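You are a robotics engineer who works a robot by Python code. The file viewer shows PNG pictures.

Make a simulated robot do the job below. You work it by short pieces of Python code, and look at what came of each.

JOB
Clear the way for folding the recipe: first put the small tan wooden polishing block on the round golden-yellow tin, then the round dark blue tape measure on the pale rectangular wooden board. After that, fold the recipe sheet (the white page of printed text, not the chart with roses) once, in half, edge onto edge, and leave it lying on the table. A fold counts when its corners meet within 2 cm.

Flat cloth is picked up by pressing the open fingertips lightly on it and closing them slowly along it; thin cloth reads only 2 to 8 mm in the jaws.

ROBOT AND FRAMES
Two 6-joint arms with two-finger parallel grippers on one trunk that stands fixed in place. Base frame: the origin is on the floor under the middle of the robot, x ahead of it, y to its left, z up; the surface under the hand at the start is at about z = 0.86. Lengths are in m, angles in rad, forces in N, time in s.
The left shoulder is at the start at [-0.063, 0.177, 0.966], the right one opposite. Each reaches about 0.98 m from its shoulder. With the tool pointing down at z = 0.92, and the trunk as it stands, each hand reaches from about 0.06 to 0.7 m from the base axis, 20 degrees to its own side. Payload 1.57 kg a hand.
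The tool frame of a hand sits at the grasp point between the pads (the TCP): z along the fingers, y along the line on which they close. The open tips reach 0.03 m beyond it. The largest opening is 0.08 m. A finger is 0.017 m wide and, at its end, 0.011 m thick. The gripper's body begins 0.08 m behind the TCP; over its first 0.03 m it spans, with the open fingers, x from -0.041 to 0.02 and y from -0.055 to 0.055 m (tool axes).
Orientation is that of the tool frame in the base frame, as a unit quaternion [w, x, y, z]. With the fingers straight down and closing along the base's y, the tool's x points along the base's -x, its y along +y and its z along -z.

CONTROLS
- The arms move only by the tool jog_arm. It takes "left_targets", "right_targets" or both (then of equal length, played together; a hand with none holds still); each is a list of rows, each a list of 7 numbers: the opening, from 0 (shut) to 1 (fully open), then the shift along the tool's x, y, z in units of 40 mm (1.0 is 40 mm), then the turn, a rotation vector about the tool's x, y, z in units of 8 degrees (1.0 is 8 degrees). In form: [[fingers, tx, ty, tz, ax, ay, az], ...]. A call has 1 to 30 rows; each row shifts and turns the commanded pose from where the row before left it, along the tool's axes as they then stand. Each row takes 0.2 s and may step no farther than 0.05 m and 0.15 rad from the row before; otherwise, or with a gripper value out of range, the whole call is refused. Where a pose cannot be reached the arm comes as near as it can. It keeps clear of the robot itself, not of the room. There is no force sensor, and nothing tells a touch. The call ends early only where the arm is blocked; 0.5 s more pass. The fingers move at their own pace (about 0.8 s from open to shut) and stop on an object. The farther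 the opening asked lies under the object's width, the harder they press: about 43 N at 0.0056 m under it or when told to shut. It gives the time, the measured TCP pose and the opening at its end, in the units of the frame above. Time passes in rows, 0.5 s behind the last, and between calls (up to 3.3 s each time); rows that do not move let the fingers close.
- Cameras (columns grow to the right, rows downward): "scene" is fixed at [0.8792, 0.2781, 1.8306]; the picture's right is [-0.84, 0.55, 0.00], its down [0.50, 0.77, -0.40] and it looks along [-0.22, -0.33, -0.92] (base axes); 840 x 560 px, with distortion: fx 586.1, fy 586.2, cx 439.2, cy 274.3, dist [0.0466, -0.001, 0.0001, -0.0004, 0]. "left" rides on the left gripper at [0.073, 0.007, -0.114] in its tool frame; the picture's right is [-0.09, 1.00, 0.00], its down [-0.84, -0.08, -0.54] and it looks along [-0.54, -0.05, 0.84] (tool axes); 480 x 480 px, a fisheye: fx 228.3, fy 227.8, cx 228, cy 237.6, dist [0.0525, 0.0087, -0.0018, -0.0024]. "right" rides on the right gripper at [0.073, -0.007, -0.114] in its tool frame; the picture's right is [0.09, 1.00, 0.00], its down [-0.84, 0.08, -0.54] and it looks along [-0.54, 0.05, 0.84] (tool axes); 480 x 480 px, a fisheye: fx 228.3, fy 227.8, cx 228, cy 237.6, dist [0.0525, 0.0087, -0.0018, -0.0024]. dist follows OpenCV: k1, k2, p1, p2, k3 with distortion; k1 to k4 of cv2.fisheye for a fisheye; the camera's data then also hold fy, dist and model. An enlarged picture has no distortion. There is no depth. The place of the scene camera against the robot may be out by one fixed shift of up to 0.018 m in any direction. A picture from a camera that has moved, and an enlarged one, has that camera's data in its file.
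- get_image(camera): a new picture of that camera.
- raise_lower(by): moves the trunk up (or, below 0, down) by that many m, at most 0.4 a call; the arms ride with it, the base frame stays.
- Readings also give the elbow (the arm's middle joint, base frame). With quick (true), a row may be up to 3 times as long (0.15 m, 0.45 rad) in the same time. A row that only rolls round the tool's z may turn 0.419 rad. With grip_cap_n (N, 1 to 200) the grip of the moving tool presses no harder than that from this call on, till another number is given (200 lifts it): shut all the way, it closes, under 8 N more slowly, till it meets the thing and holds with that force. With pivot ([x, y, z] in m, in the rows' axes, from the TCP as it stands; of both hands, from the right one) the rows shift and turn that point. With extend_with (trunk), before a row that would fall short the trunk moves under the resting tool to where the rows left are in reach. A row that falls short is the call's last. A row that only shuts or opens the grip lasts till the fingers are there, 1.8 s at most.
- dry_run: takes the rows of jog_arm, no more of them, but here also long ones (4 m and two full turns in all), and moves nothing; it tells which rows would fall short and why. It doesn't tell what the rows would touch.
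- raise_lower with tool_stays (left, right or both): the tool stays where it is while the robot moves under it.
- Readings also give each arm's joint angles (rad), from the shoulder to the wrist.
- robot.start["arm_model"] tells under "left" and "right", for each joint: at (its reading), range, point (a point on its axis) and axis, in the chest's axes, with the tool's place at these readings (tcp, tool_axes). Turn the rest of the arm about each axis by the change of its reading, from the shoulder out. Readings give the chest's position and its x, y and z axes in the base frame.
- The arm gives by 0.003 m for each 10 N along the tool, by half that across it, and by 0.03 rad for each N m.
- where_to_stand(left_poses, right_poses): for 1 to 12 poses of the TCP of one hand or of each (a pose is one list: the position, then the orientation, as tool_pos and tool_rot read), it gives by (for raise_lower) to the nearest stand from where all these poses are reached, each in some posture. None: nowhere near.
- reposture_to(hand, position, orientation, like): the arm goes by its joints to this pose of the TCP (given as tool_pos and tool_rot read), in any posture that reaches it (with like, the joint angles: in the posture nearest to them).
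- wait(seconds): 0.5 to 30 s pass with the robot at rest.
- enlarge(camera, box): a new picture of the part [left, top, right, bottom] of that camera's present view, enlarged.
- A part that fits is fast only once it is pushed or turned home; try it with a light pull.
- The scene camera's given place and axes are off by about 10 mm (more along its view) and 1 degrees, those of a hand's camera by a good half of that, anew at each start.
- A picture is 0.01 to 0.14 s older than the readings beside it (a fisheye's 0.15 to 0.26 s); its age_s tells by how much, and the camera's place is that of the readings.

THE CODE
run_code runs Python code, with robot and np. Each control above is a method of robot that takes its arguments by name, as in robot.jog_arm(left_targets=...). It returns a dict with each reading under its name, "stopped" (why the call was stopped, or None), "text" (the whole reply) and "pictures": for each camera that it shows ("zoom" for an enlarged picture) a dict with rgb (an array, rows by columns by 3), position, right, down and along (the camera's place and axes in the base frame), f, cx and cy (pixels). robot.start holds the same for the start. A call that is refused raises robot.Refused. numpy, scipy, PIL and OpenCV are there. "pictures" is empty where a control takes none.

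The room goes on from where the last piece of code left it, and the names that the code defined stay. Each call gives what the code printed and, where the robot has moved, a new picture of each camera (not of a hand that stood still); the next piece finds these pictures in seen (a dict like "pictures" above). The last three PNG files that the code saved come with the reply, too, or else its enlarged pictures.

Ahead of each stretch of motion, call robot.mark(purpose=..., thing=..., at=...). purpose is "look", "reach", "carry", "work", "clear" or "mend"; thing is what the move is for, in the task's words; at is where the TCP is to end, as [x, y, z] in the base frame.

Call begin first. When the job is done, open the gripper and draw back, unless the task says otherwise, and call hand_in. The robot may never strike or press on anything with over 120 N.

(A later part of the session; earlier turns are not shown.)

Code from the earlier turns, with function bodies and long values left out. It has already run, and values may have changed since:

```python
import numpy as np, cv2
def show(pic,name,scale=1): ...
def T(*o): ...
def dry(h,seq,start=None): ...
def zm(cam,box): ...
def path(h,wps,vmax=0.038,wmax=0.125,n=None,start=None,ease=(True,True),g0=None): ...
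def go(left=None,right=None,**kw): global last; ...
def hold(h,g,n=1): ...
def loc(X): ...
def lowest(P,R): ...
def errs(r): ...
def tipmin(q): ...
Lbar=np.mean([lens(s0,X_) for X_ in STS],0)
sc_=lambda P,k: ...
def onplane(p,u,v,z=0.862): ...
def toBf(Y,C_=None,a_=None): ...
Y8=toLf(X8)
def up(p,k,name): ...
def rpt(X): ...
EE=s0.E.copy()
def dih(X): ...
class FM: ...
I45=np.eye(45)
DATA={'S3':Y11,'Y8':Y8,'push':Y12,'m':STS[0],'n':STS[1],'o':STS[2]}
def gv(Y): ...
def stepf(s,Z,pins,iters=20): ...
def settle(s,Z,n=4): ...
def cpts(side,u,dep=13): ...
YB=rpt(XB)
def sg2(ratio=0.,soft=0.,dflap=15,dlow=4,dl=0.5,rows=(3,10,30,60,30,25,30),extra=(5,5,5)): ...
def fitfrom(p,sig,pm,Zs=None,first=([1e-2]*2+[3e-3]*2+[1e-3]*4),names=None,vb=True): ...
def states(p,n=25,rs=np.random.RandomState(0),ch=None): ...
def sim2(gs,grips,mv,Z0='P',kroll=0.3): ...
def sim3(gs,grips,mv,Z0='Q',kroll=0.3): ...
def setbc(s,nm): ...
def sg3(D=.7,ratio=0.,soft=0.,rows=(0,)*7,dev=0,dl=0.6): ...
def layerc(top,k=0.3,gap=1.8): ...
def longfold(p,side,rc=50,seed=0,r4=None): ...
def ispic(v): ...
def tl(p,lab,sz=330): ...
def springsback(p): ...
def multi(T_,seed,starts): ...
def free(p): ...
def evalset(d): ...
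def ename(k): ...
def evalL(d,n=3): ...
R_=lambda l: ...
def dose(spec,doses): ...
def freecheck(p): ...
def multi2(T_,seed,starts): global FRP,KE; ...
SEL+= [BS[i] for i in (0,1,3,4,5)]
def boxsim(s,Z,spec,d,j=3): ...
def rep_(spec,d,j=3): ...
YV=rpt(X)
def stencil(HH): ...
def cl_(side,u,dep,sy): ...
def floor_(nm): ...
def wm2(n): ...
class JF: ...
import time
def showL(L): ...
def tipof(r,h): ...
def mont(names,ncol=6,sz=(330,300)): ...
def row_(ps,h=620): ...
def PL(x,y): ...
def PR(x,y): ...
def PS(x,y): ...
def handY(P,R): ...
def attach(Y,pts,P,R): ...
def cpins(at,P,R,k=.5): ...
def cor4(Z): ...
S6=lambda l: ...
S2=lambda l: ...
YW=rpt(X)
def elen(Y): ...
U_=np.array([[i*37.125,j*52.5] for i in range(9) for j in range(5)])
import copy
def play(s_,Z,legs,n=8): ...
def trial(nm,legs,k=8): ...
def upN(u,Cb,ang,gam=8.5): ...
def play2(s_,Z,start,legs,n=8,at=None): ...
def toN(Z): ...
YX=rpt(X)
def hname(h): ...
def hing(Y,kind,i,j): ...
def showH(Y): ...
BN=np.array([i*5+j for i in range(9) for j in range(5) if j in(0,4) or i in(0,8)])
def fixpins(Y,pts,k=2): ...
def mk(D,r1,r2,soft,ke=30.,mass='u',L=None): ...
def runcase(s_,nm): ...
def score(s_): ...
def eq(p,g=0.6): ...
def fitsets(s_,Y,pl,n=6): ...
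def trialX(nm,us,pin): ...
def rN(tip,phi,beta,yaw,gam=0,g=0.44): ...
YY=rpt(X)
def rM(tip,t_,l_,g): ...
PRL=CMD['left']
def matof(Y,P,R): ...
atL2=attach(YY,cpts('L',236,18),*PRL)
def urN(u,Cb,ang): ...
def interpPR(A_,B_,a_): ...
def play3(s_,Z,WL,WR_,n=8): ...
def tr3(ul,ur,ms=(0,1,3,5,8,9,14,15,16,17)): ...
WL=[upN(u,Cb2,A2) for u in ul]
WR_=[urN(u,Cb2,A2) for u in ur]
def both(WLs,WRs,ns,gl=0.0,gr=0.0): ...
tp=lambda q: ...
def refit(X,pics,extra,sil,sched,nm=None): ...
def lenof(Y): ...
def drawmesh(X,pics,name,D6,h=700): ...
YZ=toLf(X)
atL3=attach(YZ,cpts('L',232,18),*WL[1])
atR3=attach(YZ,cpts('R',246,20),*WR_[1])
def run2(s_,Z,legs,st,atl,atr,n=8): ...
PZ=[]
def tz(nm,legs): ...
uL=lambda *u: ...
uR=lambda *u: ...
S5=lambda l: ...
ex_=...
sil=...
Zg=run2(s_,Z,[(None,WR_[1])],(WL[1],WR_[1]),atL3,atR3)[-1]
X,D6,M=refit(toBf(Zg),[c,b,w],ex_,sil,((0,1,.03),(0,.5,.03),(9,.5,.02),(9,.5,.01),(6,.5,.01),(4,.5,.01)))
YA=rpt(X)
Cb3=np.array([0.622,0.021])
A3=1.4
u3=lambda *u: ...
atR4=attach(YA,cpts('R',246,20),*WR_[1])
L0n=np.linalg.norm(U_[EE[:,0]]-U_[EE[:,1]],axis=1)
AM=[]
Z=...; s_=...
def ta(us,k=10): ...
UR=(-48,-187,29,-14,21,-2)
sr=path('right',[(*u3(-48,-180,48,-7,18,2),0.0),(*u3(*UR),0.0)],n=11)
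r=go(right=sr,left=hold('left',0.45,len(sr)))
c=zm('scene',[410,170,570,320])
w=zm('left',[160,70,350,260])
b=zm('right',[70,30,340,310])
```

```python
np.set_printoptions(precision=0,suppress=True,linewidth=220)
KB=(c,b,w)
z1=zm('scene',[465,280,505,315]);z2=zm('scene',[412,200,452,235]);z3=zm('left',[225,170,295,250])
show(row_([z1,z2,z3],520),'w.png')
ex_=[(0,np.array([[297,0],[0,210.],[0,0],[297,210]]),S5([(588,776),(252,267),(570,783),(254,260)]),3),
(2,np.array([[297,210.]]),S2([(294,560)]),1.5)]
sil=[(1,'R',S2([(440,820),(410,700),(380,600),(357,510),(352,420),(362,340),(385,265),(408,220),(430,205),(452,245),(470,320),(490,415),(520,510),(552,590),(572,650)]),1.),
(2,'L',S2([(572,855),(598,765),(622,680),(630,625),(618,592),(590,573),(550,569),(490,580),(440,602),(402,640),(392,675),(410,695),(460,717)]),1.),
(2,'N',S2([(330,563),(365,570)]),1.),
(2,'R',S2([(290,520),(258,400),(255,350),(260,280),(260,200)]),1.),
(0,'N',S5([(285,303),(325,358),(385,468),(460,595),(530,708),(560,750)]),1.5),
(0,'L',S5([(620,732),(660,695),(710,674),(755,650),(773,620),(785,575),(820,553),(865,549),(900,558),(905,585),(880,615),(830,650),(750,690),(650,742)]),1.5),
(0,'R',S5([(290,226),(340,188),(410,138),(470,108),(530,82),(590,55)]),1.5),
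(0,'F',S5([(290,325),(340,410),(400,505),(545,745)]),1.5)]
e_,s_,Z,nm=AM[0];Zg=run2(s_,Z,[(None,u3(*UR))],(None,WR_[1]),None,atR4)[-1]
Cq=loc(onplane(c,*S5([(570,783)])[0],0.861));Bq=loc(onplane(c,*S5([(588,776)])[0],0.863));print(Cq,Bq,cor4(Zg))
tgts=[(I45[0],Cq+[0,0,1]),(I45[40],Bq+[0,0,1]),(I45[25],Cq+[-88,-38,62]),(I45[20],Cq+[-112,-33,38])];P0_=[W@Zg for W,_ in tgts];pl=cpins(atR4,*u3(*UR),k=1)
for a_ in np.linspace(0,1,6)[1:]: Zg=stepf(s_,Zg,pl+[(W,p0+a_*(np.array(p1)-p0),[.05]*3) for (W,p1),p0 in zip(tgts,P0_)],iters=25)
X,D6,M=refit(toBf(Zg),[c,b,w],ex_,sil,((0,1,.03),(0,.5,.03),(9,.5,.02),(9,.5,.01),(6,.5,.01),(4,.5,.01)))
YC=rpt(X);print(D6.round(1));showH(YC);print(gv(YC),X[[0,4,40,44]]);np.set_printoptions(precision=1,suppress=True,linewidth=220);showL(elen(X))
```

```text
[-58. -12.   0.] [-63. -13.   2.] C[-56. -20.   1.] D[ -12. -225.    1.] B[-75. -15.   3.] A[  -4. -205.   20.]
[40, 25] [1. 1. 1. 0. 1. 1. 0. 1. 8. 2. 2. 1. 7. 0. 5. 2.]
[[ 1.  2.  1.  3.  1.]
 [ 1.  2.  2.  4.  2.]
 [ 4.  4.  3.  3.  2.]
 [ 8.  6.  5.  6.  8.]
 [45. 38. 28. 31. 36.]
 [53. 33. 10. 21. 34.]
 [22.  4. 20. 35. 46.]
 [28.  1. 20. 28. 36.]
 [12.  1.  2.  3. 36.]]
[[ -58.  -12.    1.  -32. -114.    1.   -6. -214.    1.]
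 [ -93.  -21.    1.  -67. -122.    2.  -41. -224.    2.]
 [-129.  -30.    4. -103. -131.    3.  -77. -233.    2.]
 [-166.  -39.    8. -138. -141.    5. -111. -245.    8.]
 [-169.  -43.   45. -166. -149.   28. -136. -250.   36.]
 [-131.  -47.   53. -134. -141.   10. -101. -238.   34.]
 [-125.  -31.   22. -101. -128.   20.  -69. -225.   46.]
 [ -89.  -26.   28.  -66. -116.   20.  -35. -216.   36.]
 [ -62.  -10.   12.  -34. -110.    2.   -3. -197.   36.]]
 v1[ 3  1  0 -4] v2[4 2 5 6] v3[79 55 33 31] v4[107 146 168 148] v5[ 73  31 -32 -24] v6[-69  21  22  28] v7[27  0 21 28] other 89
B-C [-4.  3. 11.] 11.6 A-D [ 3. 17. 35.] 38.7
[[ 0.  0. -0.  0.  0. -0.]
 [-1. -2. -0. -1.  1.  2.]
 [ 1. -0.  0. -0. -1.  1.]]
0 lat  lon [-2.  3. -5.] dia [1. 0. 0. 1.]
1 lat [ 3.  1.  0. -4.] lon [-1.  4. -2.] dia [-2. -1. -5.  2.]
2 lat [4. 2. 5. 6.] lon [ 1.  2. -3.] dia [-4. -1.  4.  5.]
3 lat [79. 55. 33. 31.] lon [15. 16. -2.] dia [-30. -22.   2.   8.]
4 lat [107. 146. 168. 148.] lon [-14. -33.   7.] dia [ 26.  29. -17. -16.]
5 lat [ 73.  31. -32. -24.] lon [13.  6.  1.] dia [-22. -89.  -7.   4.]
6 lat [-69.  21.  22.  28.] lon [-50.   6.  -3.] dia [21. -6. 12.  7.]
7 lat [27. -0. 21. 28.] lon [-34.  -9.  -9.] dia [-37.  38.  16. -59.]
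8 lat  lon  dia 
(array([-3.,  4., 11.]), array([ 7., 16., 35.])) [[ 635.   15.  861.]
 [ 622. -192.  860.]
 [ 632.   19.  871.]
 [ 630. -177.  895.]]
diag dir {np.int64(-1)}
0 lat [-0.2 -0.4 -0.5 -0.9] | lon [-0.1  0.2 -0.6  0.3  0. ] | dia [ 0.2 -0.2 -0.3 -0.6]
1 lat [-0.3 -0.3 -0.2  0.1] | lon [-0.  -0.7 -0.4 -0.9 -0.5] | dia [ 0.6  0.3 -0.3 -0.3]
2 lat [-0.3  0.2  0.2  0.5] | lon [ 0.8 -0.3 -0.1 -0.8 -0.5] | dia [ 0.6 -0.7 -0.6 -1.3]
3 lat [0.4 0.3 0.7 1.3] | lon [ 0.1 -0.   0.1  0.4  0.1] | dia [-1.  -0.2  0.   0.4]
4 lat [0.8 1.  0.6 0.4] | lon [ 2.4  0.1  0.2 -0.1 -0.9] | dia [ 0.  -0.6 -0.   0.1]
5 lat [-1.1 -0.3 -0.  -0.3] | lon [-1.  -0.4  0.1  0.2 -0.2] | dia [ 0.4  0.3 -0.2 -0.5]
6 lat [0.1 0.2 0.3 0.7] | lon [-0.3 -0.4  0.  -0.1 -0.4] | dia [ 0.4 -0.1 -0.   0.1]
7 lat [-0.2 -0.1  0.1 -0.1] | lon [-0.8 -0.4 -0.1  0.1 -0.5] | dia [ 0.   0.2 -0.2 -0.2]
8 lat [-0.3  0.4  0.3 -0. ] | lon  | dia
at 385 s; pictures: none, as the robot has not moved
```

View /workdir/runs/start0/w.png

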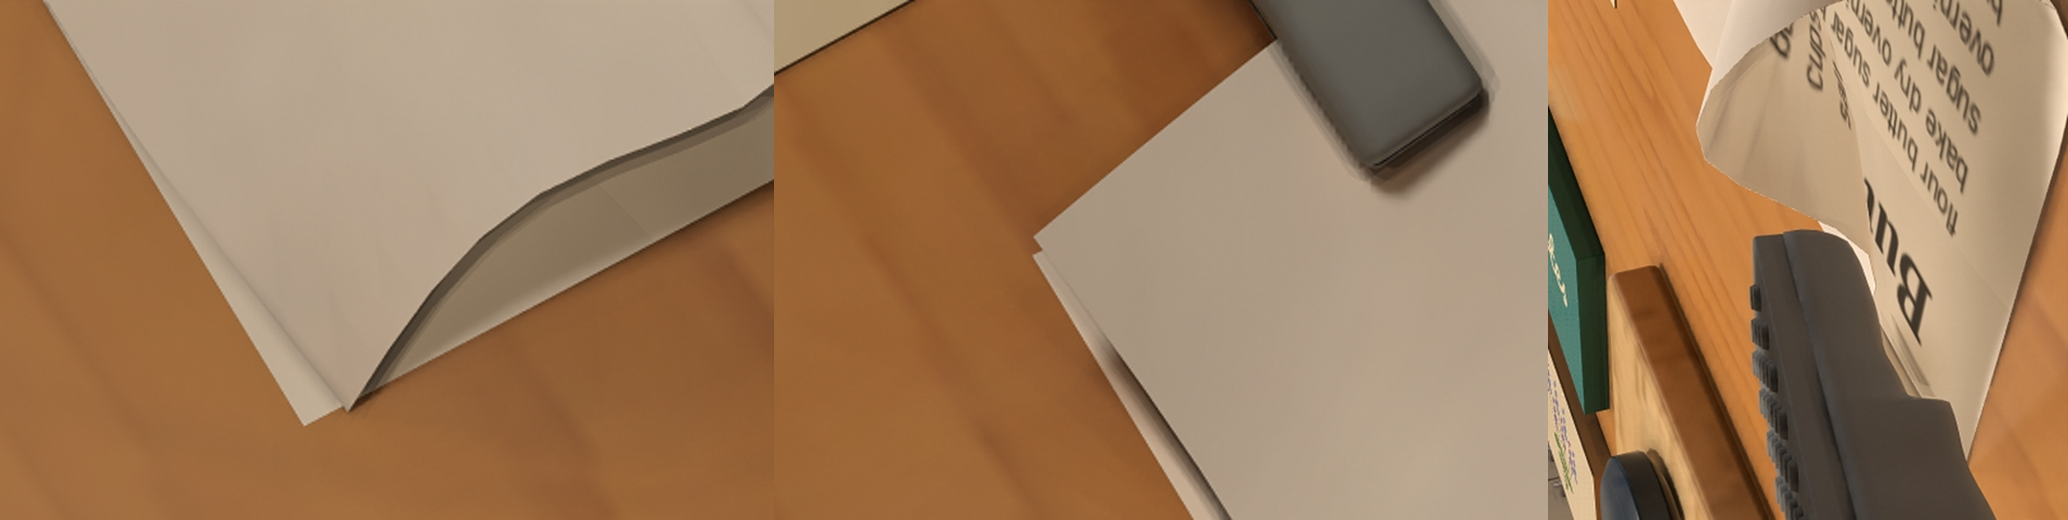

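```python
np.set_printoptions(precision=3,suppress=True,linewidth=220)
qa=(*u3(-48,-190,27,-12,22,-2),0.24);qb=(*u3(-49,-226,30,-8,26,-2),0.3)
sr=hold('right',0.12,1)+path('right',[qa,qb],n=11,g0=0.12)
print(min(lowest(*q[:2]) for q in sr),min(tipmin(q) for q in sr),dry('right',sr)['text'],sr[-1][0]-0.17*sr[-1][1][:,2],sr[-1][0]-0.11*sr[-1][1][:,2],lowest(*qb[:2]))
P,R=qb[:2];print(np.array([P+R@[x_,-0.055,z_] for x_ in (-0.041,0.02) for z_ in (-0.08,-0.11)]),np.array([P+R@[x_,0.055,z_] for x_ in (-0.041,0.02) for z_ in (-0.08,-0.11)]),P+R@[0.073,0,-0.114])
```

```text
0.8685090197789207 0.8668263753418547 every row is in reach [ 0.589 -0.386  0.978] [ 0.586 -0.332  0.952] 0.8840928597987701
[[ 0.618 -0.33   0.884]
 [ 0.619 -0.357  0.897]
 [ 0.557 -0.329  0.893]
 [ 0.559 -0.356  0.906]] [[ 0.632 -0.281  0.982]
 [ 0.633 -0.308  0.995]
 [ 0.572 -0.281  0.99 ]
 [ 0.573 -0.308  1.004]] [ 0.514 -0.335  0.964]
at 385 s; pictures: scene
```

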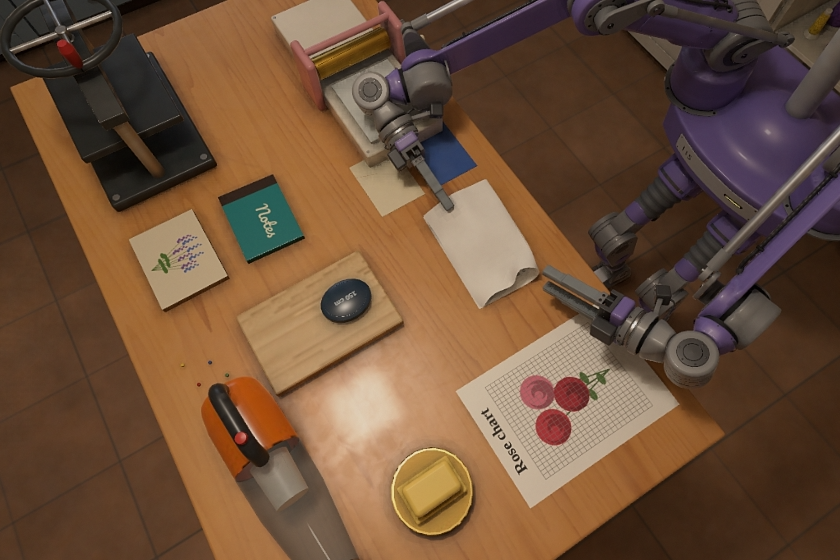

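```python
qa=(*u3(-48,-191,27,-11,24,-2),0.22);qb=(*u3(-49,-220,29,-4,33,-2),0.28)
sr=hold('right',0.12,1)+path('right',[qa,qb],n=11,g0=0.12)
def pressgap(q):
    P,R=q[:2];pts=np.array([P+R@[x_,y_,z_] for x_ in (-0.041,0.02) for y_ in(-0.055,0.055) for z_ in (-0.08,-0.095,-0.11,-0.14)]);return min(max(p_[1]+0.34,p_[2]-0.90) for p_ in pts)
print(min(pressgap(q) for q in sr),min(tipmin(q) for q in sr),dry('right',sr)['text'])
robot.mark(purpose='clear',thing='recipe sheet',at=[float(v) for v in sr[-1][0]])
r=go(right=sr,left=hold('left',0.45,len(sr)));errs(r)
c=zm('scene',[410,170,570,320]);w=zm('left',[160,70,350,260]);b=zm('right',[70,30,340,310])
up(c,1.5,'c.png');up(w,2,'l.png');up(b,2,'r.png')
```

```text
-0.006582362929962504 0.8678643022138521 every row is in reach
left [0.524 0.077 0.944] err mm [ 0.5  1.4 -0.3] rot deg [-0.11 -0.01 -0.28] w 0.0356
right [ 0.58  -0.226  0.907] err mm [ 0.3 -0.2  0.3] rot deg [ 0.26  0.38 -0.03] w 0.0222
stopped: None clock 388.4 chest [-0.092, -0.0009, 0.9697]
left [ 0.5  1.4 -0.3] [-1.9 -0.2 -4.8] 0.0356
right [ 0.3 -0.2  0.3] [ 4.6  6.6 -0.5] 0.0222
at 388 s; pictures: scene, right, c.png, l.png, r.png
```

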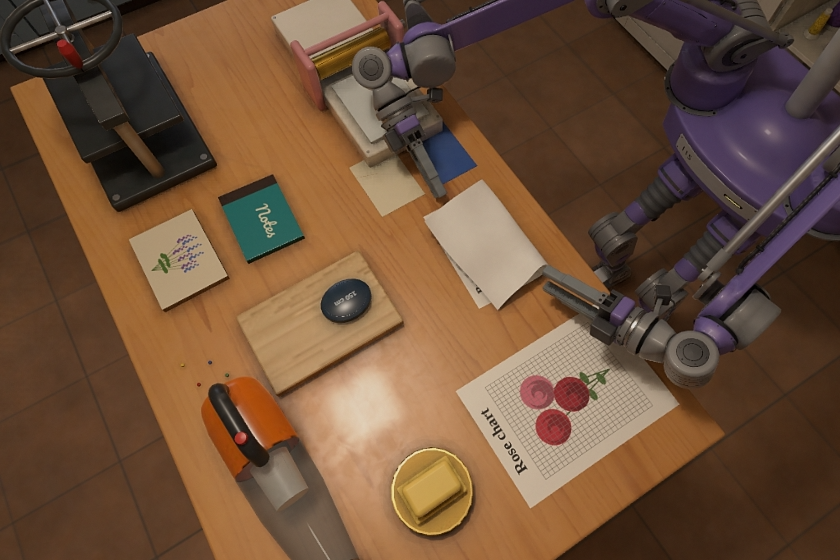

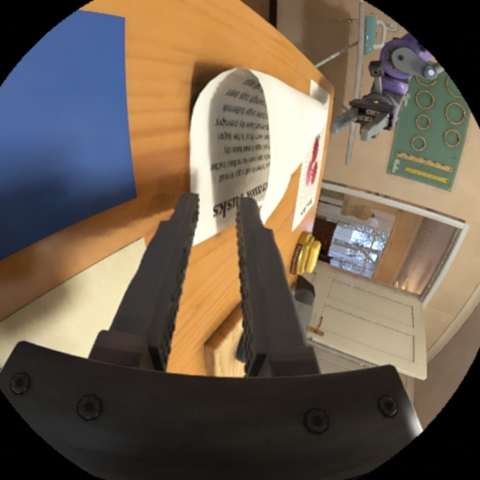

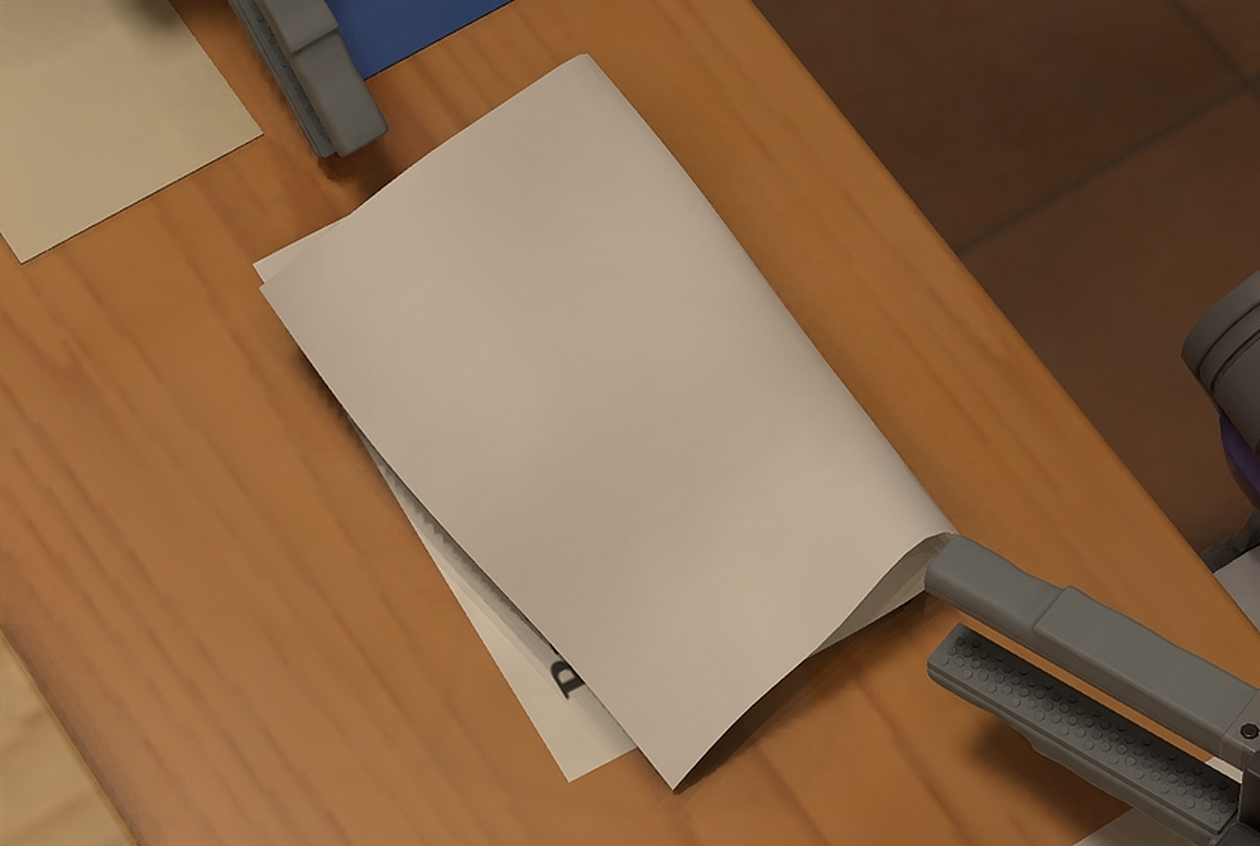

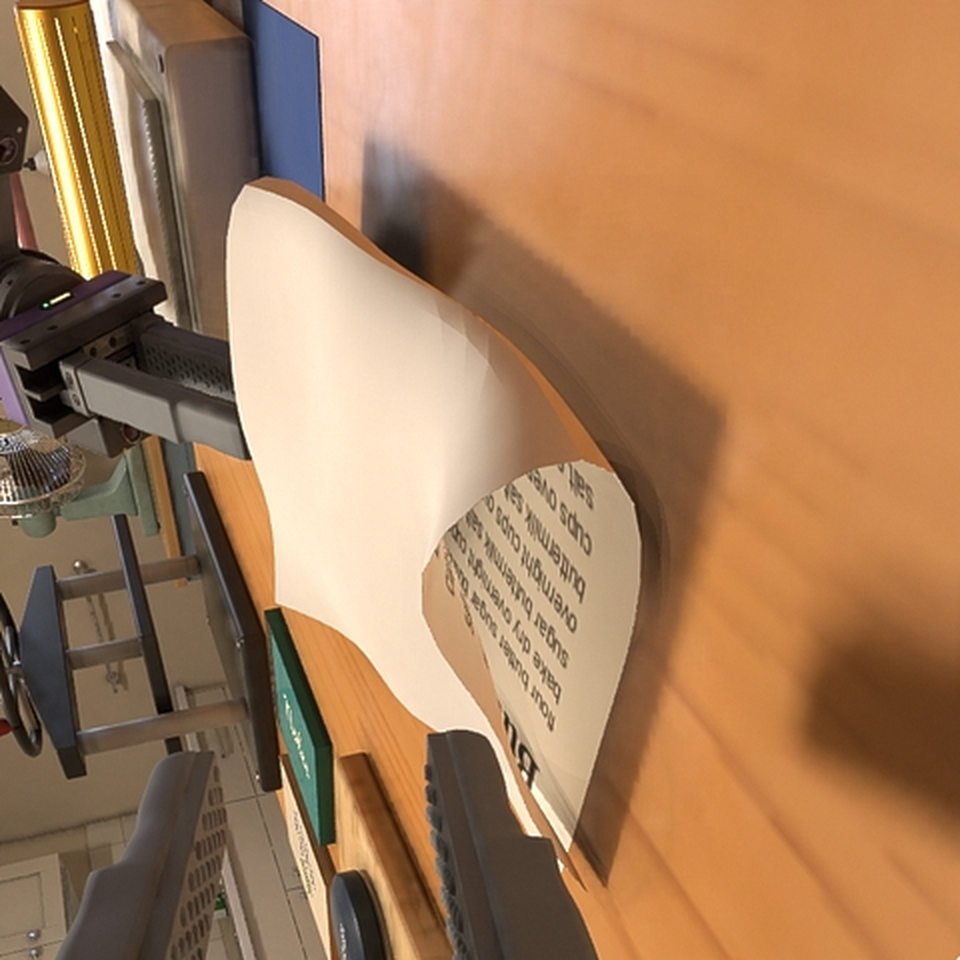

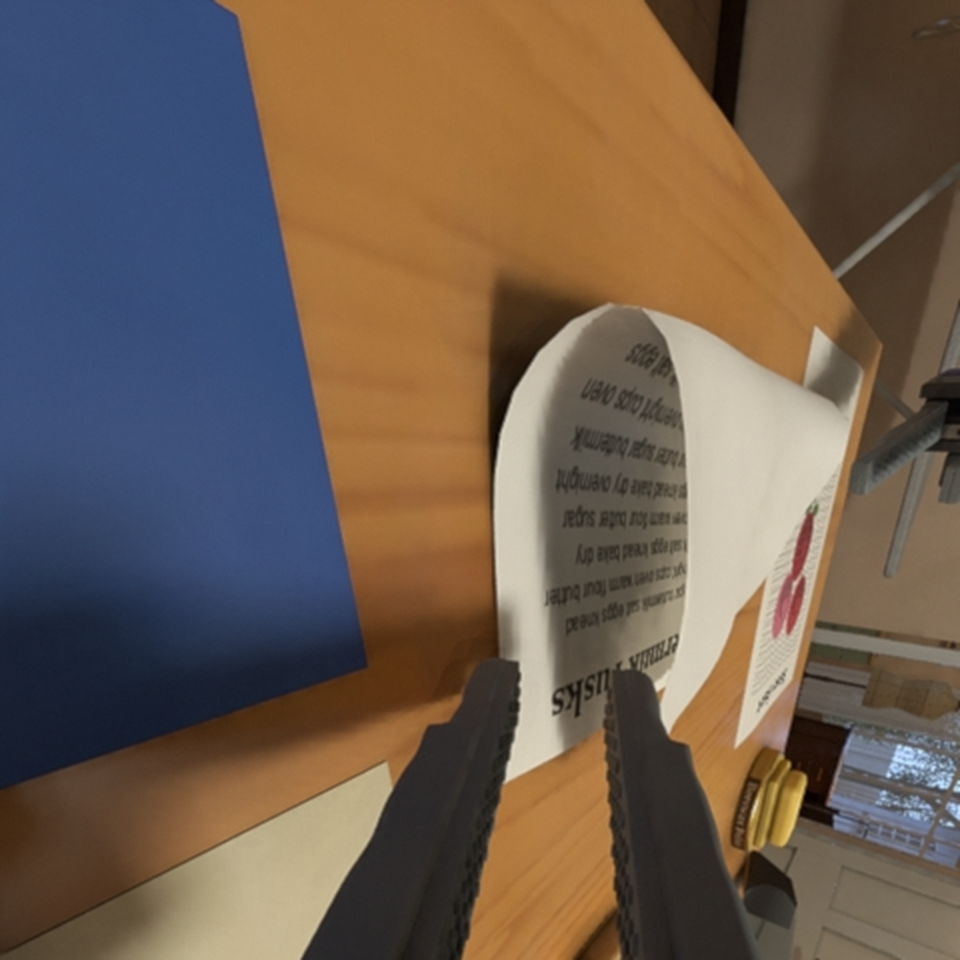

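```python
np.set_printoptions(precision=0,suppress=True,linewidth=220)
KD=(c,b,w)
ex_=[(0,np.array([[297,0],[0,210.],[0,0],[297,210]]),S5([(675,791),(252,264),(569,782),(259,288)]),3),
(2,np.array([[297,210.]]),S2([(275,603)]),1.5)]
sil=[(1,'R',S2([(498,640),(494,520),(498,440),(515,390),(545,345),(580,316),(610,304),(640,308),(665,340),(680,400),(688,500),(687,600),(678,660),(664,692)]),1.),
(1,'F',S2([(520,774),(560,754),(600,733)]),1.),(1,'N',S2([(690,695),(720,655),(738,612),(762,585)]),1.),
(2,'L',S2([(575,840),(598,760),(622,680),(638,600),(641,540),(635,503),(612,470),(580,461),(540,466),(490,494),(450,530),(425,570),(423,615),(445,660),(480,712),(515,790)]),1.),
(2,'N',S2([(320,620),(355,645),(385,685),(425,725)]),1.),
(2,'R',S2([(275,560),(268,500),(250,450),(235,380),(227,290),(230,220)]),1.),
(0,'N',S5([(300,345),(350,418),(400,482),(470,557),(550,645),(630,742)]),1.5),
(0,'L',S5([(605,762),(700,758),(740,715),(800,662),(840,622),(890,565),(930,537),(860,628),(910,598)]),1.5),
(0,'R',S5([(300,238),(350,214),(420,160),(500,108),(570,60)]),1.5),
(0,'F',S5([(400,500),(470,620),(540,735)]),1.5)]
s_=AM[0][1];Zg=YC.copy();Cq=loc(onplane(c,*S5([(569,782)])[0],0.861));Dq=loc(onplane(c,*S5([(252,264)])[0],0.861));Bq=loc(onplane(c,*S5([(675,791)])[0],0.863));Aq=loc(T((c,*S5([(259,288)])[0]),(w,*S2([(275,603)])[0]))[0]);print(Cq,Dq,Bq,Aq)
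tgts=[(I45[0],Cq+[0,0,1]),(I45[4],Dq+[0,0,1]),(I45[40],Bq+[0,0,1]),(I45[44],Aq),(I45[25],Cq+[-98,-38,55]),(I45[27],Cq+[-80,-135,40])];P0_=[W@Zg for W,_ in tgts]
for a_ in np.linspace(0,1,6)[1:]: Zg=stepf(s_,Zg,[(W,p0+a_*(np.array(p1)-p0),[.05]*3) for (W,p1),p0 in zip(tgts,P0_)],iters=25)
X,D6,M=refit(toBf(Zg),[c,b,w],ex_,sil,((0,1,.03),(0,.5,.03),(9,.5,.02),(9,.5,.01),(6,.5,.01),(4,.5,.01)))
YD=rpt(X);print(D6.round(1));showH(YD);print(gv(YD),X[[0,4,40,44]]);np.set_printoptions(precision=1,suppress=True,linewidth=220);showL(elen(X))
```

```text
[-57. -13.   0.] [  -6. -214.    0.] [-88.  -1.   2.] [  -1. -179.   47.]
[1, 86, 49] [ 0.  4.  1.  0.  0.  1.  1. 17.  1.  6.  1.  3.  1.  0.  0. 11.  0.  4.  2.]
[[ 1.  2.  2.  5.  1.]
 [ 1.  2.  5.  6.  3.]
 [ 3.  4.  2.  3.  3.]
 [ 4.  5.  5.  6.  8.]
 [22. 21. 24. 34. 41.]
 [54. 46. 25. 23. 50.]
 [37. 44. 40. 25. 53.]
 [26. 20. 35. 25. 44.]
 [10. 17. 22. 26. 48.]]
[[ -57.  -13.    1.  -32. -115.    2.   -6. -215.    1.]
 [ -93.  -22.    1.  -67. -123.    5.  -41. -225.    3.]
 [-129.  -31.    3. -103. -132.    2.  -77. -234.    3.]
 [-164.  -40.    4. -138. -141.    5. -112. -243.    8.]
 [-196.  -48.   22. -170. -150.   24. -128. -244.   41.]
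 [-174.  -45.   54. -135. -136.   25.  -98. -226.   50.]
 [-145.  -29.   37. -103. -124.   40.  -65. -211.   53.]
 [-114.  -15.   26.  -71. -107.   35.  -32. -199.   44.]
 [ -86.    1.   10.  -41.  -91.   22.   -1. -180.   48.]]
 v1[ 2 -1 -6 -8] v2[-1  5 10  5] v3[28 21 24 41] v4[ 98 109 130 132] v5[ 69   4 -42  13] v6[17 64 13  3] v7[-13  -3  21 -18] other 50
B-C [-29.  14.   9.] 33.5 A-D [ 5. 35. 47.] 59.2
[[ 0.  0. -0.  0.  0. -0.]
 [-1. -2. -0. -2. -0.  2.]
 [-0. -0. -1. -1. -0.  1.]]
0 lat  lon [-1. -0. -5.] dia [ 1.  4. -4.  3.]
1 lat [ 2. -1. -6. -8.] lon [ 1.  3. -3.] dia [  0. -10.  -1.   6.]
2 lat [-1.  5. 10.  5.] lon [-3. -0. -1.] dia [-2.  5.  1.  2.]
3 lat [28. 21. 24. 41.] lon [  2.  -2. -13.] dia [-4.  5. 23. 21.]
4 lat [ 98. 109. 130. 132.] lon [-15. -34. -10.] dia [ 19.  50.  23. -41.]
5 lat [ 69.   4. -42.  13.] lon [ 31.  -2. -48.] dia [-31. -34.  26.  -0.]
6 lat [17. 64. 13.  3.] lon [ -2.  34. -43.] dia [ 26. -40.  -9.  18.]
7 lat [-13.  -3.  21. -18.] lon [ -9.  17. -17.] dia [-27.  22. -30.  -8.]
8 lat  lon  dia 
(array([-25.,  21.,   9.]), array([13., 33., 47.])) [[ 635.   15.  860.]
 [ 622. -193.  860.]
 [ 611.   37.  870.]
 [ 637. -162.  908.]]
diag dir {np.int64(-1)}
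0 lat [ 0.5 -0.3 -0.7 -1. ] | lon [-0.2 -0.2 -0.5 -0.1 -0.1] | dia [ 0.1 -0.2  0.1 -0.3]
1 lat [-0.4 -0.6 -0.4  0.3] | lon [-0.4 -0.4 -0.4 -0.9 -0.5] | dia [ 0.2 -0.5 -0.4 -0.7]
2 lat [-0.  -0.3  0.1  0.4] | lon [-0.4 -1.2 -0.8 -0.  -0. ] | dia [-0.4 -0.7 -0.2 -0.2]
3 lat [-0.6  0.2  0.3 -0.1] | lon [-0.2  0.1  1.   0.3  0.3] | dia [-0.  -0.6 -0.2  0.3]
4 lat [ 0.2  0.4 -0.  -0.4] | lon [ 1.5  0.5  0.3  0.3 -0.8] | dia [-0.6 -1.2 -0.4 -0.5]
5 lat [-1.1 -0.3 -0.   0.2] | lon [-0.6 -0.1  0.4  0.  -0.1] | dia [-0.2 -0.1 -0.2 -0.8]
6 lat [ 0.1 -0.3 -0.2  0.1] | lon [-0.7  0.3 -0.6 -2.3 -0.8] | dia [-0.6  0.2  0.2  0.5]
7 lat [-1.1  0.1  0.2 -0.6] | lon [-1.3 -0.5 -0.9 -2.4 -0.6] | dia [ 1.7  0.5 -0.2  0.2]
8 lat [-0.7 -1.  -0.8 -1.4] | lon  | dia
at 388 s; pictures: none, as the robot has not moved
```

```python
np.set_printoptions(precision=0,suppress=True,linewidth=220)
def clp(Y,at,PR): return cpins(at,*PR,k=1)
atR5=attach(YC,cpts('R',246,20),*u3(*UR))
CASES={'Y':(YY,clp(YY,atL2,PRL)),'A':(YA,clp(YA,atR4,WR_[1])),'C':(YC,clp(YC,atR5,u3(*UR))),'D':(YD,[]),'S3':(YB,[]),'Y8':(Y8,[])}
t0=time.time();RS=[]
for soft in (0.1,0.6,1.0):
  for D in (2.2,3,4,5.5,7.5):
    for r1,r2 in ((1,1),(1,3),(3,1),(3,3),(0.3,0.3),(1,0.3),(0.3,1)):
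        e_=score(mk(D,r1,r2,soft,L=L0n));RS.append((np.minimum(e_,30).sum(),soft,D,r1,r2,e_))
RS.sort(key=lambda t:t[0])
for t in RS[:10]: print(t[1:])
for k_,n_ in enumerate(CASES): print(n_,[(t[1:5],round(t[5][k_],1)) for t in sorted(RS,key=lambda t:t[5][k_])[:4]])
print(time.time()-t0)
```

```text
(0.6, 3, 3, 3, array([67.,  9., 16., 16., 27., 18.]))
(0.6, 3, 1, 3, array([66.,  9., 16., 16., 27., 18.]))
(0.6, 4, 3, 3, array([65., 11., 17., 14., 27., 18.]))
(0.6, 4, 1, 3, array([65., 11., 17., 14., 26., 19.]))
(0.1, 3, 3, 3, array([68.,  9., 17., 15., 27., 19.]))
(0.1, 3, 1, 3, array([67., 10., 18., 15., 28., 19.]))
(0.1, 4, 3, 3, array([65., 11., 19., 14., 27., 19.]))
(0.1, 4, 1, 3, array([65., 11., 19., 14., 27., 19.]))
(0.6, 2.2, 3, 3, array([76.,  9., 15., 20., 31., 21.]))
(0.6, 2.2, 1, 3, array([75.,  9., 15., 23., 39., 28.]))
Y [((1.0, 7.5, 3, 3), np.float64(58.6)), ((0.1, 7.5, 3, 3), np.float64(58.8)), ((0.6, 7.5, 3, 3), np.float64(58.9)), ((1.0, 7.5, 1, 3), np.float64(58.9))]
A [((0.1, 2.2, 1, 3), np.float64(8.6)), ((0.1, 2.2, 3, 3), np.float64(8.6)), ((0.6, 2.2, 1, 3), np.float64(9.0)), ((0.6, 2.2, 3, 3), np.float64(9.2))]
C [((1.0, 7.5, 3, 3), np.float64(14.0)), ((1.0, 7.5, 1, 3), np.float64(14.0)), ((1.0, 5.5, 1, 3), np.float64(14.4)), ((1.0, 5.5, 3, 3), np.float64(14.5))]
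D [((0.1, 4, 3, 3), np.float64(13.9)), ((0.1, 4, 1, 3), np.float64(14.1)), ((0.6, 4, 1, 3), np.float64(14.2)), ((0.6, 4, 3, 3), np.float64(14.5))]
S3 [((0.6, 5.5, 3, 3), np.float64(23.8)), ((0.6, 5.5, 1, 3), np.float64(23.9)), ((0.1, 5.5, 3, 3), np.float64(24.0)), ((0.1, 5.5, 1, 3), np.float64(24.2))]
Y8 [((0.6, 4, 3, 3), np.float64(18.3)), ((0.6, 3, 3, 3), np.float64(18.4)), ((0.6, 3, 1, 3), np.float64(18.4)), ((0.6, 4, 1, 3), np.float64(18.5))]
43.91623783111572
at 388 s; pictures: none, as the robot has not moved
```

```python
def edgeturn(Y,j):
    P=Y.reshape(9,5,3)[:,j];Yr=Y.reshape(9,5,3);lat=(Yr[:,0]-Yr[:,4]).mean(0);lat/=np.linalg.norm(lat);d=np.diff(P,axis=0);o=[]
    for a_,b_ in zip(d[:-1],d[1:]):
        a_=a_-lat*(a_@lat);b_=b_-lat*(b_@lat);o.append(np.degrees(np.arctan2(np.cross(a_,b_)@lat,a_@b_)))
    return np.array(o)[1:]
HIST=[('Y8',Y8),('pr',DATA['pr']),('S3',DATA['S3']),('K',DATA['K']),('push',DATA['push']),('S3b',DATA['S3b']),('O',DATA['O']),('P',DATA['P']),('Q',DATA['Q']),('R',DATA['R']),('P2',DATA['P2']),('U',DATA['U']),('V',YV),('W',YW),('X',YX),('Y',YY),('Z',YZ),('A',YA),('C',YC),('D',YD)]
print('turn at v2..v7: left edge | c2 | right edge')
for nm,Y in HIST: print('%4s'%nm,edgeturn(Y,0),edgeturn(Y,2),edgeturn(Y,4),np.r_[gv(Y)])
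for nm in ['XFree5','Ofree','Onow','Xh','Xo','X5','X6','X7','Y9','Y10','Y11','Y12']:
    Y=globals()[nm].copy();print('%6s'%nm,edgeturn(Y,0),edgeturn(Y,2),edgeturn(Y,4),np.r_[gv(Y)])
```

```text
turn at v2..v7: left edge | c2 | right edge
  Y8 [  4.  34. 110.  58. -11.   6.] [  7.  32. 127.  24. -20.  15.] [  5.  47. 124.   1.   6. -23.] [-6.  5.  0. 12. 17. 45.]
  pr [  5.  21. 148.  20. -14.   9.] [  2.   4. 176.  -9. -19.  15.] [ -3.   3. 168.  16.  -7. -38.] [ 1. -7.  6. -9.  1. 29.]
  S3 [  8.  66. 104.  20.  -7.  22.] [  9.  70. 117.   3. -30.  15.] [ 14.  82. 103.  15. -15. -29.] [18.  5.  3. 29. 14. 10.]
   K [ 41.  62.  89.  13. -41.   7.] [ 47.  75.  85. -26. -19.  15.] [ 72.  80.  31.  11.  17. -29.] [50. 21. 44. 83. 41. 18.]
push [  7.  34. 126.  21.  -5.  16.] [  6.  42. 142.  -2. -20.  12.] [  2.  62. 128.   9.  -3. -35.] [ 6.  4. 16. 14. 14. 12.]
 S3b [  8.  63. 109.  18.  -8.  21.] [ 11.  64. 123.  -7. -14.  11.] [  9.  77. 110.  14. -12. -30.] [16.  4.  3. 25. 12. 11.]
   O [ 18.  86.  84.  22. -28.   6.] [ 22.  87.  89.   5. -31.  19.] [ 31.  86.  83.   9.  -5. -33.] [42.  0. 14. 48. 12.  9.]
   P [ 31.  58.  92.  22. -14.  33.] [ 21.  63.  98.   2. -11.  13.] [ 19.  65. 105.   3.  -0. -28.] [29. -8. 11. 30. -0. 38.]
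   Q [ 51.  54.  73.  22. -19.  87.] [47. 59. 75.  6.  1. 51.] [ 51.  54.  86. -20.  39. -24.] [22.  1.  7. 61. 13. 27.]
   R [ 22.  54.  99.  19. -20.  94.] [ 18.  59. 107.   1.   4.  53.] [ 20.  58. 109. -17.  42. -28.] [-6.  0.  8. 23.  7. 29.]
  P2 [ 26.  51.  97.  26. -25.  32.] [ 22.  56. 104.   8. -23.  13.] [ 22.  62. 100.  13.   1. -32.] [26. -0. 31. 28.  5. 37.]
   U [ 45.  58.  79.  22.  -5. -38.] [ 46.  50.  89.  -5.  25. -41.] [ 44.  52.  89.   1.  -1. -25.] [55.  0. 29. 60. 14. 42.]
   V [ 26. 117.  33.  -2.  -3.  14.] [ 12. 163.  -5. -14.  -5.  18.] [ 17. 138.  20. -13.  13. -24.] [70. -4. 37. 67. 17. 58.]
   W [ 60.  49. 112. -32. -15.  24.] [ 103.  -11.  167. -136.   29.   15.] [ 15. -31.  79. -19.  28. -16.] [ 50.  -4.  33.   6. 118. 177.]
   X [  4.  14.  53.  66. -25.  16.] [ 11.  48. -29.  54.   2.  10.] [  9.   3.  14.   2.  12. -36.] [ -55.   13.  143. -149.   63.  212.]
   Y [ 25.  10.  74.  33. -16.  23.] [  7.  61. -32.  57.   5.  16.] [  9.   6.  29.   3.  16. -17.] [ -39.   16.  143. -131.   61.  216.]
   Z [  6.  28.  42. 104.  -5.  54.] [ 5. 50. 64. 32. 53. 27.] [   6.  118.   50. -118.  124.  -22.] [-54.  25.  36. -12.  43.  77.]
   A [-1. 10. 91. 86.  1. 36.] [  3.  20. 136. -28.  57.   5.] [  9.  40.  98.  11.  20. -20.] [-39.  16.   6.  -5.  37.  76.]
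   C [  2.  77.  84.  86. -83.  39.] [  1.  37. 170. -45.  16.  30.] [ 10.  38. 135. -20.  34. -16.] [-3.  4. 11.  7. 16. 35.]
   D [-1. 26. 95. 83. -9.  8.] [  9.  25. 149. -23.  32.  15.] [  7.  58.  99.  11.  19. -22.] [-25.  21.   9.  13.  33.  47.]
XFree5 [  2. -21.  20.  61. -80.  -6.] [  9.   1.   6.  31. -60.  -6.] [ -4.   4.   7. -14. -11.  -3.] [-271.   12.   13. -288.   18.  -11.]
 Ofree [  2. -21.  20.  61. -80.  -6.] [  9.   1.   6.  31. -60.  -6.] [ -4.   4.   7. -14. -11.  -3.] [-271.   12.   13. -288.   18.  -11.]
  Onow [ -4.  -7.  14.  18. -63.  46.] [  7.   7.  -0.   6. -15.  42.] [-11.   2.   3.  -5. -31.  95.] [-276.   -3.   24. -264.   20.  -25.]
    Xh [  8.  14. 118.  31. -12.  17.] [ 11.  21. 136.  17.  -5.  23.] [  1.  35. 154.   5.  -7.  -5.] [-3. -3. 61.  5. 10.  2.]
    Xo [  3.   7.   3.   8. -28.  -8.] [  6.   1.   9.  -8. -24.  15.] [  1.   3.   3. -19. -12.  14.] [-290.   -1.   12. -292.    5.  -12.]
    X5 [  8.   7.  49.  20. -17.  30.] [  5.  11.  61.   1. -21.  22.] [  2.  19.  84.  -9. -23. -19.] [-186.   -4.  139. -165.    5.  154.]
    X6 [-12.  20.  48.  36.  -3.  14.] [  4.   8.  90.  19. -56.  36.] [  1.   7. 117.   9. -41. -34.] [-132.  -11.  148. -116.   -1.  133.]
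    X7 [ -4.  18.  63.  57. -21.  22.] [  4.   8.  75.  20. -15.  14.] [  3.   3.  76.  -2.  11. -25.] [ -87.   -6.  130. -169.   19.  154.]
    Y9 [  9.  69. 104.  18.  -4.  16.] [  8.  73. 114. -12. -10.  12.] [ 16.  79.  98.  12.  -5. -30.] [20.  3.  0. 32. 14. 22.]
   Y10 [ 13.  68. 103.  19.  -5.  21.] [ 15.  71. 107.  13. -29.  17.] [ 13.  81. 101.  15.  -9. -29.] [18.  2. -7. 30. 13. 11.]
   Y11 [  8.  66. 104.  20.  -7.  22.] [  9.  70. 117.   3. -30.  15.] [ 14.  82. 103.  15. -15. -29.] [18.  5.  3. 29. 14. 10.]
   Y12 [  7.  33. 127.  21.  -5.  16.] [  6.  41. 144.  -5. -18.  12.] [  2.  63. 127.  10.  -3. -35.] [ 6.  4. 16. 14. 14. 12.]
at 388 s; pictures: none, as the robot has not moved
```

```python
def wrap(a_): return (a_+np.pi*0.9)%(2*np.pi)-np.pi*0.9
def flow(s_,Z):
    t=wrap(dih(Z)[0]-s_.th0);s_.th0=np.clip(s_.th0+np.sign(t)*np.maximum(np.abs(t)-s_.ty,0),-s_.cap,s_.cap)
def pstep(s_,Z,pl,n=2,iters=12):
    for i in range(n): Z=stepf(s_,Z,pl,iters=iters);flow(s_,Z)
    return Z
def cp(s_): s_=copy.copy(s_);s_.th0=s_.th0.copy();return s_
def iso(Y,wb=1.,wi=0.08,sm=1.5):
    """nearest smooth isometric net: boundary held firmly, inside loosely"""
    s_=mk(sm,1,1,0.1,L=L0n-0.25);s_.m=s_.m*0;kp=np.full((45,1),wi*0.05);kp[BN]=wb*0.05;s_.teth=(Y,kp);Z=stepf(s_,Y.copy(),[],iters=80);return Z
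YDi=iso(YD);print(np.sqrt(((YDi-YD)[BN]**2).sum(1).mean()).round(1));showH(YDi)
def mkp(D,r1,r2,ty,cap,Y,pl=[],n=14):
    s_=mk(D,r1,r2,0.1,L=L0n-0.25);s_.ty=np.radians(ty);s_.cap=np.radians(cap);th=wrap(dih(Y)[0]);s_.th0=np.clip(th,-s_.cap,s_.cap)
    for it in range(n):
        s_.teth=(Y,0.003);Z=stepf(s_,Y.copy(),pl,iters=25);s_.teth=None
        s_.th0=np.clip(np.clip(s_.th0+0.8*wrap(th-dih(Z)[0]),th-s_.ty,th+s_.ty),-s_.cap,s_.cap)
    Z=Y.copy()
    for i in range(3): Z=stepf(s_,Z,pl,iters=30)
    return s_,Z
PM=[];t0=time.time()
for D,r2,ty,cap in [(8,1,35,85),(12,1,25,90),(6,1,45,70),(10,2,35,85),(16,1,20,100),(6,2,50,60),(8,1,50,75),(14,1,35,95)]:
    s_,Z=mkp(D,1,r2,ty,cap,YDi);e_=np.sqrt(((Z-YD)[BN]**2).sum(1).mean());PM.append((s_,Z))
    # back to the held shape C and let go again
    s2=cp(s_);Zc=Z.copy();pl=cpins(atR5,*u3(*UR),k=1);P0_=[W@Z for W,_,_ in pl]
    for a_ in np.linspace(0,1,7)[1:]: Zc=pstep(s2,Zc,[(W,p0+a_*(p1-p0),k_) for (W,p1,k_),p0 in zip(pl,P0_)])
    print(D,r2,ty,cap,'rms D',e_.round(1),np.r_[gv(Z)],'| held like C',np.r_[gv(Zc)],edgeturn(Zc,0))
print(time.time()-t0)
```

```text
2.1
0 lat  lon [ 0.  1. -5.] dia [-0.  0. -2.  4.]
1 lat [ 2.  0.  0. -5.] lon [ 2.  1. -2.] dia [-2. -2. -2.  3.]
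2 lat [2. 5. 7. 5.] lon [-0. -0. -0.] dia [2. 1. 1. 6.]
3 lat [25. 24. 26. 38.] lon [  1.  -2. -10.] dia [-1.  3. 21. 19.]
4 lat [ 94. 110. 127. 128.] lon [-14. -31. -11.] dia [ 23.  44.  20. -29.]
5 lat [ 61.  10. -29.  13.] lon [ 24.  -4. -40.] dia [-20. -28.  22.  -6.]
6 lat [16. 46. 10.  4.] lon [  3.  21. -37.] dia [  9. -23. -13.  11.]
7 lat [ -5.   2.  13. -14.] lon [ -1.  13. -18.] dia [-15.   2. -21.  -5.]
8 lat  lon  dia 
8 1 35 85 rms D 10.6 [-24.  23.   1.  17.  31.  24.] | held like C [-20.  18.   1.  14.  26.  38.] [ -1.  28. 101.  75.  -1.   2.]
12 1 25 90 rms D 7.7 [-25.  22.   1.  17.  32.  33.] | held like C [-21.  19.   1.  15.  27.  38.] [-1. 28. 99. 76. -1.  3.]
6 1 45 70 rms D 10.6 [-25.  23.   1.  17.  31.  24.] | held like C [-19.  17.   1.  13.  25.  38.] [ -1.  29. 102.  74.  -2.   2.]
10 2 35 85 rms D 7.2 [-24.  22.   1.  16.  31.  35.] | held like C [-22.  19.   2.  14.  27.  38.] [-1. 28. 99. 76. -0.  3.]
16 1 20 100 rms D 7.5 [-25.  22.   1.  17.  32.  34.] | held like C [-22.  20.   1.  15.  28.  38.] [-1. 29. 98. 77. -0.  3.]
6 2 50 60 rms D 7.4 [-24.  22.   1.  16.  31.  35.] | held like C [-20.  18.   2.  13.  26.  39.] [ -1.  28. 100.  74.  -1.   2.]
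8 1 50 75 rms D 7.9 [-25.  23.   1.  17.  32.  33.] | held like C [-20.  18.   1.  14.  26.  38.] [ -1.  29. 100.  75.  -1.   2.]
14 1 35 95 rms D 7.7 [-25.  22.   1.  17.  32.  33.] | held like C [-22.  20.   1.  15.  28.  38.] [-1. 29. 98. 76. -0.  3.]
1.9186832904815674
at 388 s; pictures: none, as the robot has not moved
```

```python
YAi=iso(YA);atR4i=attach(YAi,cpts('R',246,20),*WR_[1])
def prun(s_,Z,pf,n=10):
    for a_ in np.linspace(0,1,n+1)[1:]: Z=pstep(s_,Z,pf(a_))
    return Z
def prel(s_,Z,pl):
    for f_ in (.1,.02,.005,.001): Z=pstep(s_,Z,[(a_,b_,np.array(k_)*f_) for a_,b_,k_ in pl],n=1,iters=20)
    return pstep(s_,Z,[],n=4,iters=25)
rms=lambda Z,Y:np.sqrt(((Z-Y)[BN]**2).sum(1).mean()).round(1)
print('real C',np.r_[gv(YC)],edgeturn(YC,0),edgeturn(YC,4),'D',np.r_[gv(YD)])
t0=time.time()
for mt,mp in ((0.3,0.3),(1,0.3),(1,1),(3,1)):
  MUT,MUP=mt,mp
  for D,r2,ty,cap in [(4,1,50,70),(8,1,35,85),(6,2,50,60),(14,1,35,95)]:
    s_,Z=mkp(D,1,r2,ty,cap,YAi,cpins(atR4i,*WR_[1],k=1));eA=rms(Z,YA);mid=u3(-48,-180,48,-7,18,2)
    Z=prun(s_,Z,lambda a_:cpins(atR4i,*interpPR(WR_[1],mid,a_),k=1),5);Z=prun(s_,Z,lambda a_:cpins(atR4i,*interpPR(mid,u3(*UR),a_),k=1),7);Zf=prel(s_,Z,cpins(atR4i,*u3(*UR),k=1))
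    print(mt,mp,(D,r2,ty,cap),'A',eA,'C',rms(Z,YC),np.r_[gv(Z)],edgeturn(Z,0),'D',rms(Zf,YD),np.r_[gv(Zf)])
MUT,MUP=1,0.5;print(time.time()-t0)
```

```text
real C [-3.  4. 11.  7. 16. 35.] [  2.  77.  84.  86. -83.  39.] [ 10.  38. 135. -20.  34. -16.] D [-25.  21.   9.  13.  33.  47.]
0.3 0.3 (4, 1, 50, 70) A 5.0 C 15.2 [-27.  14.   2.   6.  27.  32.] [-1. 33. 91. 69.  9. 26.] D 16.1 [-35.  20.   2.  -1.  52.  46.]
0.3 0.3 (8, 1, 35, 85) A 3.1 C 17.9 [-36.  19.   1.   6.  33.  31.] [-1. 24. 90. 74. 13. 27.] D 18.3 [-39.  21.   1.   3.  46.  40.]
0.3 0.3 (6, 2, 50, 60) A 3.4 C 16.8 [-33.  18.   1.   7.  32.  32.] [-1. 27. 91. 73. 11. 28.] D 16.3 [-36.  18.   1.   0.  46.  61.]
0.3 0.3 (14, 1, 35, 95) A 2.4 C 19.0 [-39.  20.   1.   5.  34.  31.] [-1. 20. 91. 77. 15. 28.] D 18.2 [-41.  21.   1.   4.  41.  40.]
1 0.3 (4, 1, 50, 70) A 4.4 C 13.4 [-12.   4.   2.   4.  14.  32.] [-1. 51. 88. 59.  6. 25.] D 15.2 [-35.  20.   2.  -2.  52.  46.]
1 0.3 (8, 1, 35, 85) A 2.7 C 16.4 [-21.   7.   1.   3.  18.  33.] [ 2. 37. 92. 64.  9. 24.] D 14.9 [-39.  21.   1.   3.  46.  40.]
1 0.3 (6, 2, 50, 60) A 3.0 C 15.0 [-19.   6.   1.   5.  17.  33.] [ 4. 39. 90. 63.  8. 24.] D 13.4 [-36.  18.   1.   0.  46.  61.]
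1 0.3 (14, 1, 35, 95) A 2.3 C 18.7 [-31.  13.   1.   3.  25.  33.] [ 0. 25. 93. 71. 12. 25.] D 14.0 [-40.  20.   1.   4.  41.  40.]
1 1 (4, 1, 50, 70) A 4.4 C 13.9 [-14.   4.   2.   4.  14.  32.] [-1. 50. 87. 59.  7. 25.] D 13.5 [-25.  14.   2.  -1.  47.  47.]
1 1 (8, 1, 35, 85) A 2.7 C 17.0 [-22.   8.   1.   3.  18.  33.] [ 2. 36. 91. 64.  9. 24.] D 13.9 [-33.  18.   1.   3.  43.  40.]
1 1 (6, 2, 50, 60) A 3.0 C 15.5 [-20.   6.   1.   5.  17.  33.] [ 4. 38. 90. 64.  9. 24.] D 12.7 [-32.  17.   1.   0.  45.  62.]
1 1 (14, 1, 35, 95) A 2.3 C 19.7 [-32.  13.   1.   2.  25.  33.] [ 0. 25. 93. 71. 13. 25.] D 14.0 [-37.  19.   1.   4.  39.  41.]
3 1 (4, 1, 50, 70) A 3.8 C 13.9 [-10.   2.   2.   5.  12.  32.] [ 1. 53. 85. 58.  7. 24.] D 14.8 [-26.  15.   2.  -2.  48.  47.]
3 1 (8, 1, 35, 85) A 2.5 C 16.1 [-16.   3.   1.   4.  12.  33.] [ 7. 40. 89. 61.  8. 23.] D 15.6 [-33.  18.   1.   3.  43.  40.]
3 1 (6, 2, 50, 60) A 2.9 C 15.3 [-15.   3.   1.   5.  13.  33.] [ 7. 41. 88. 61.  8. 23.] D 14.6 [-32.  17.   1.   0.  45.  62.]
3 1 (14, 1, 35, 95) A 2.2 C 17.8 [-20.   4.   1.   3.  13.  34.] [ 6. 33. 92. 63. 10. 22.] D 15.6 [-36.  18.   1.   3.  39.  41.]
7.566365718841553
at 388 s; pictures: none, as the robot has not moved
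```

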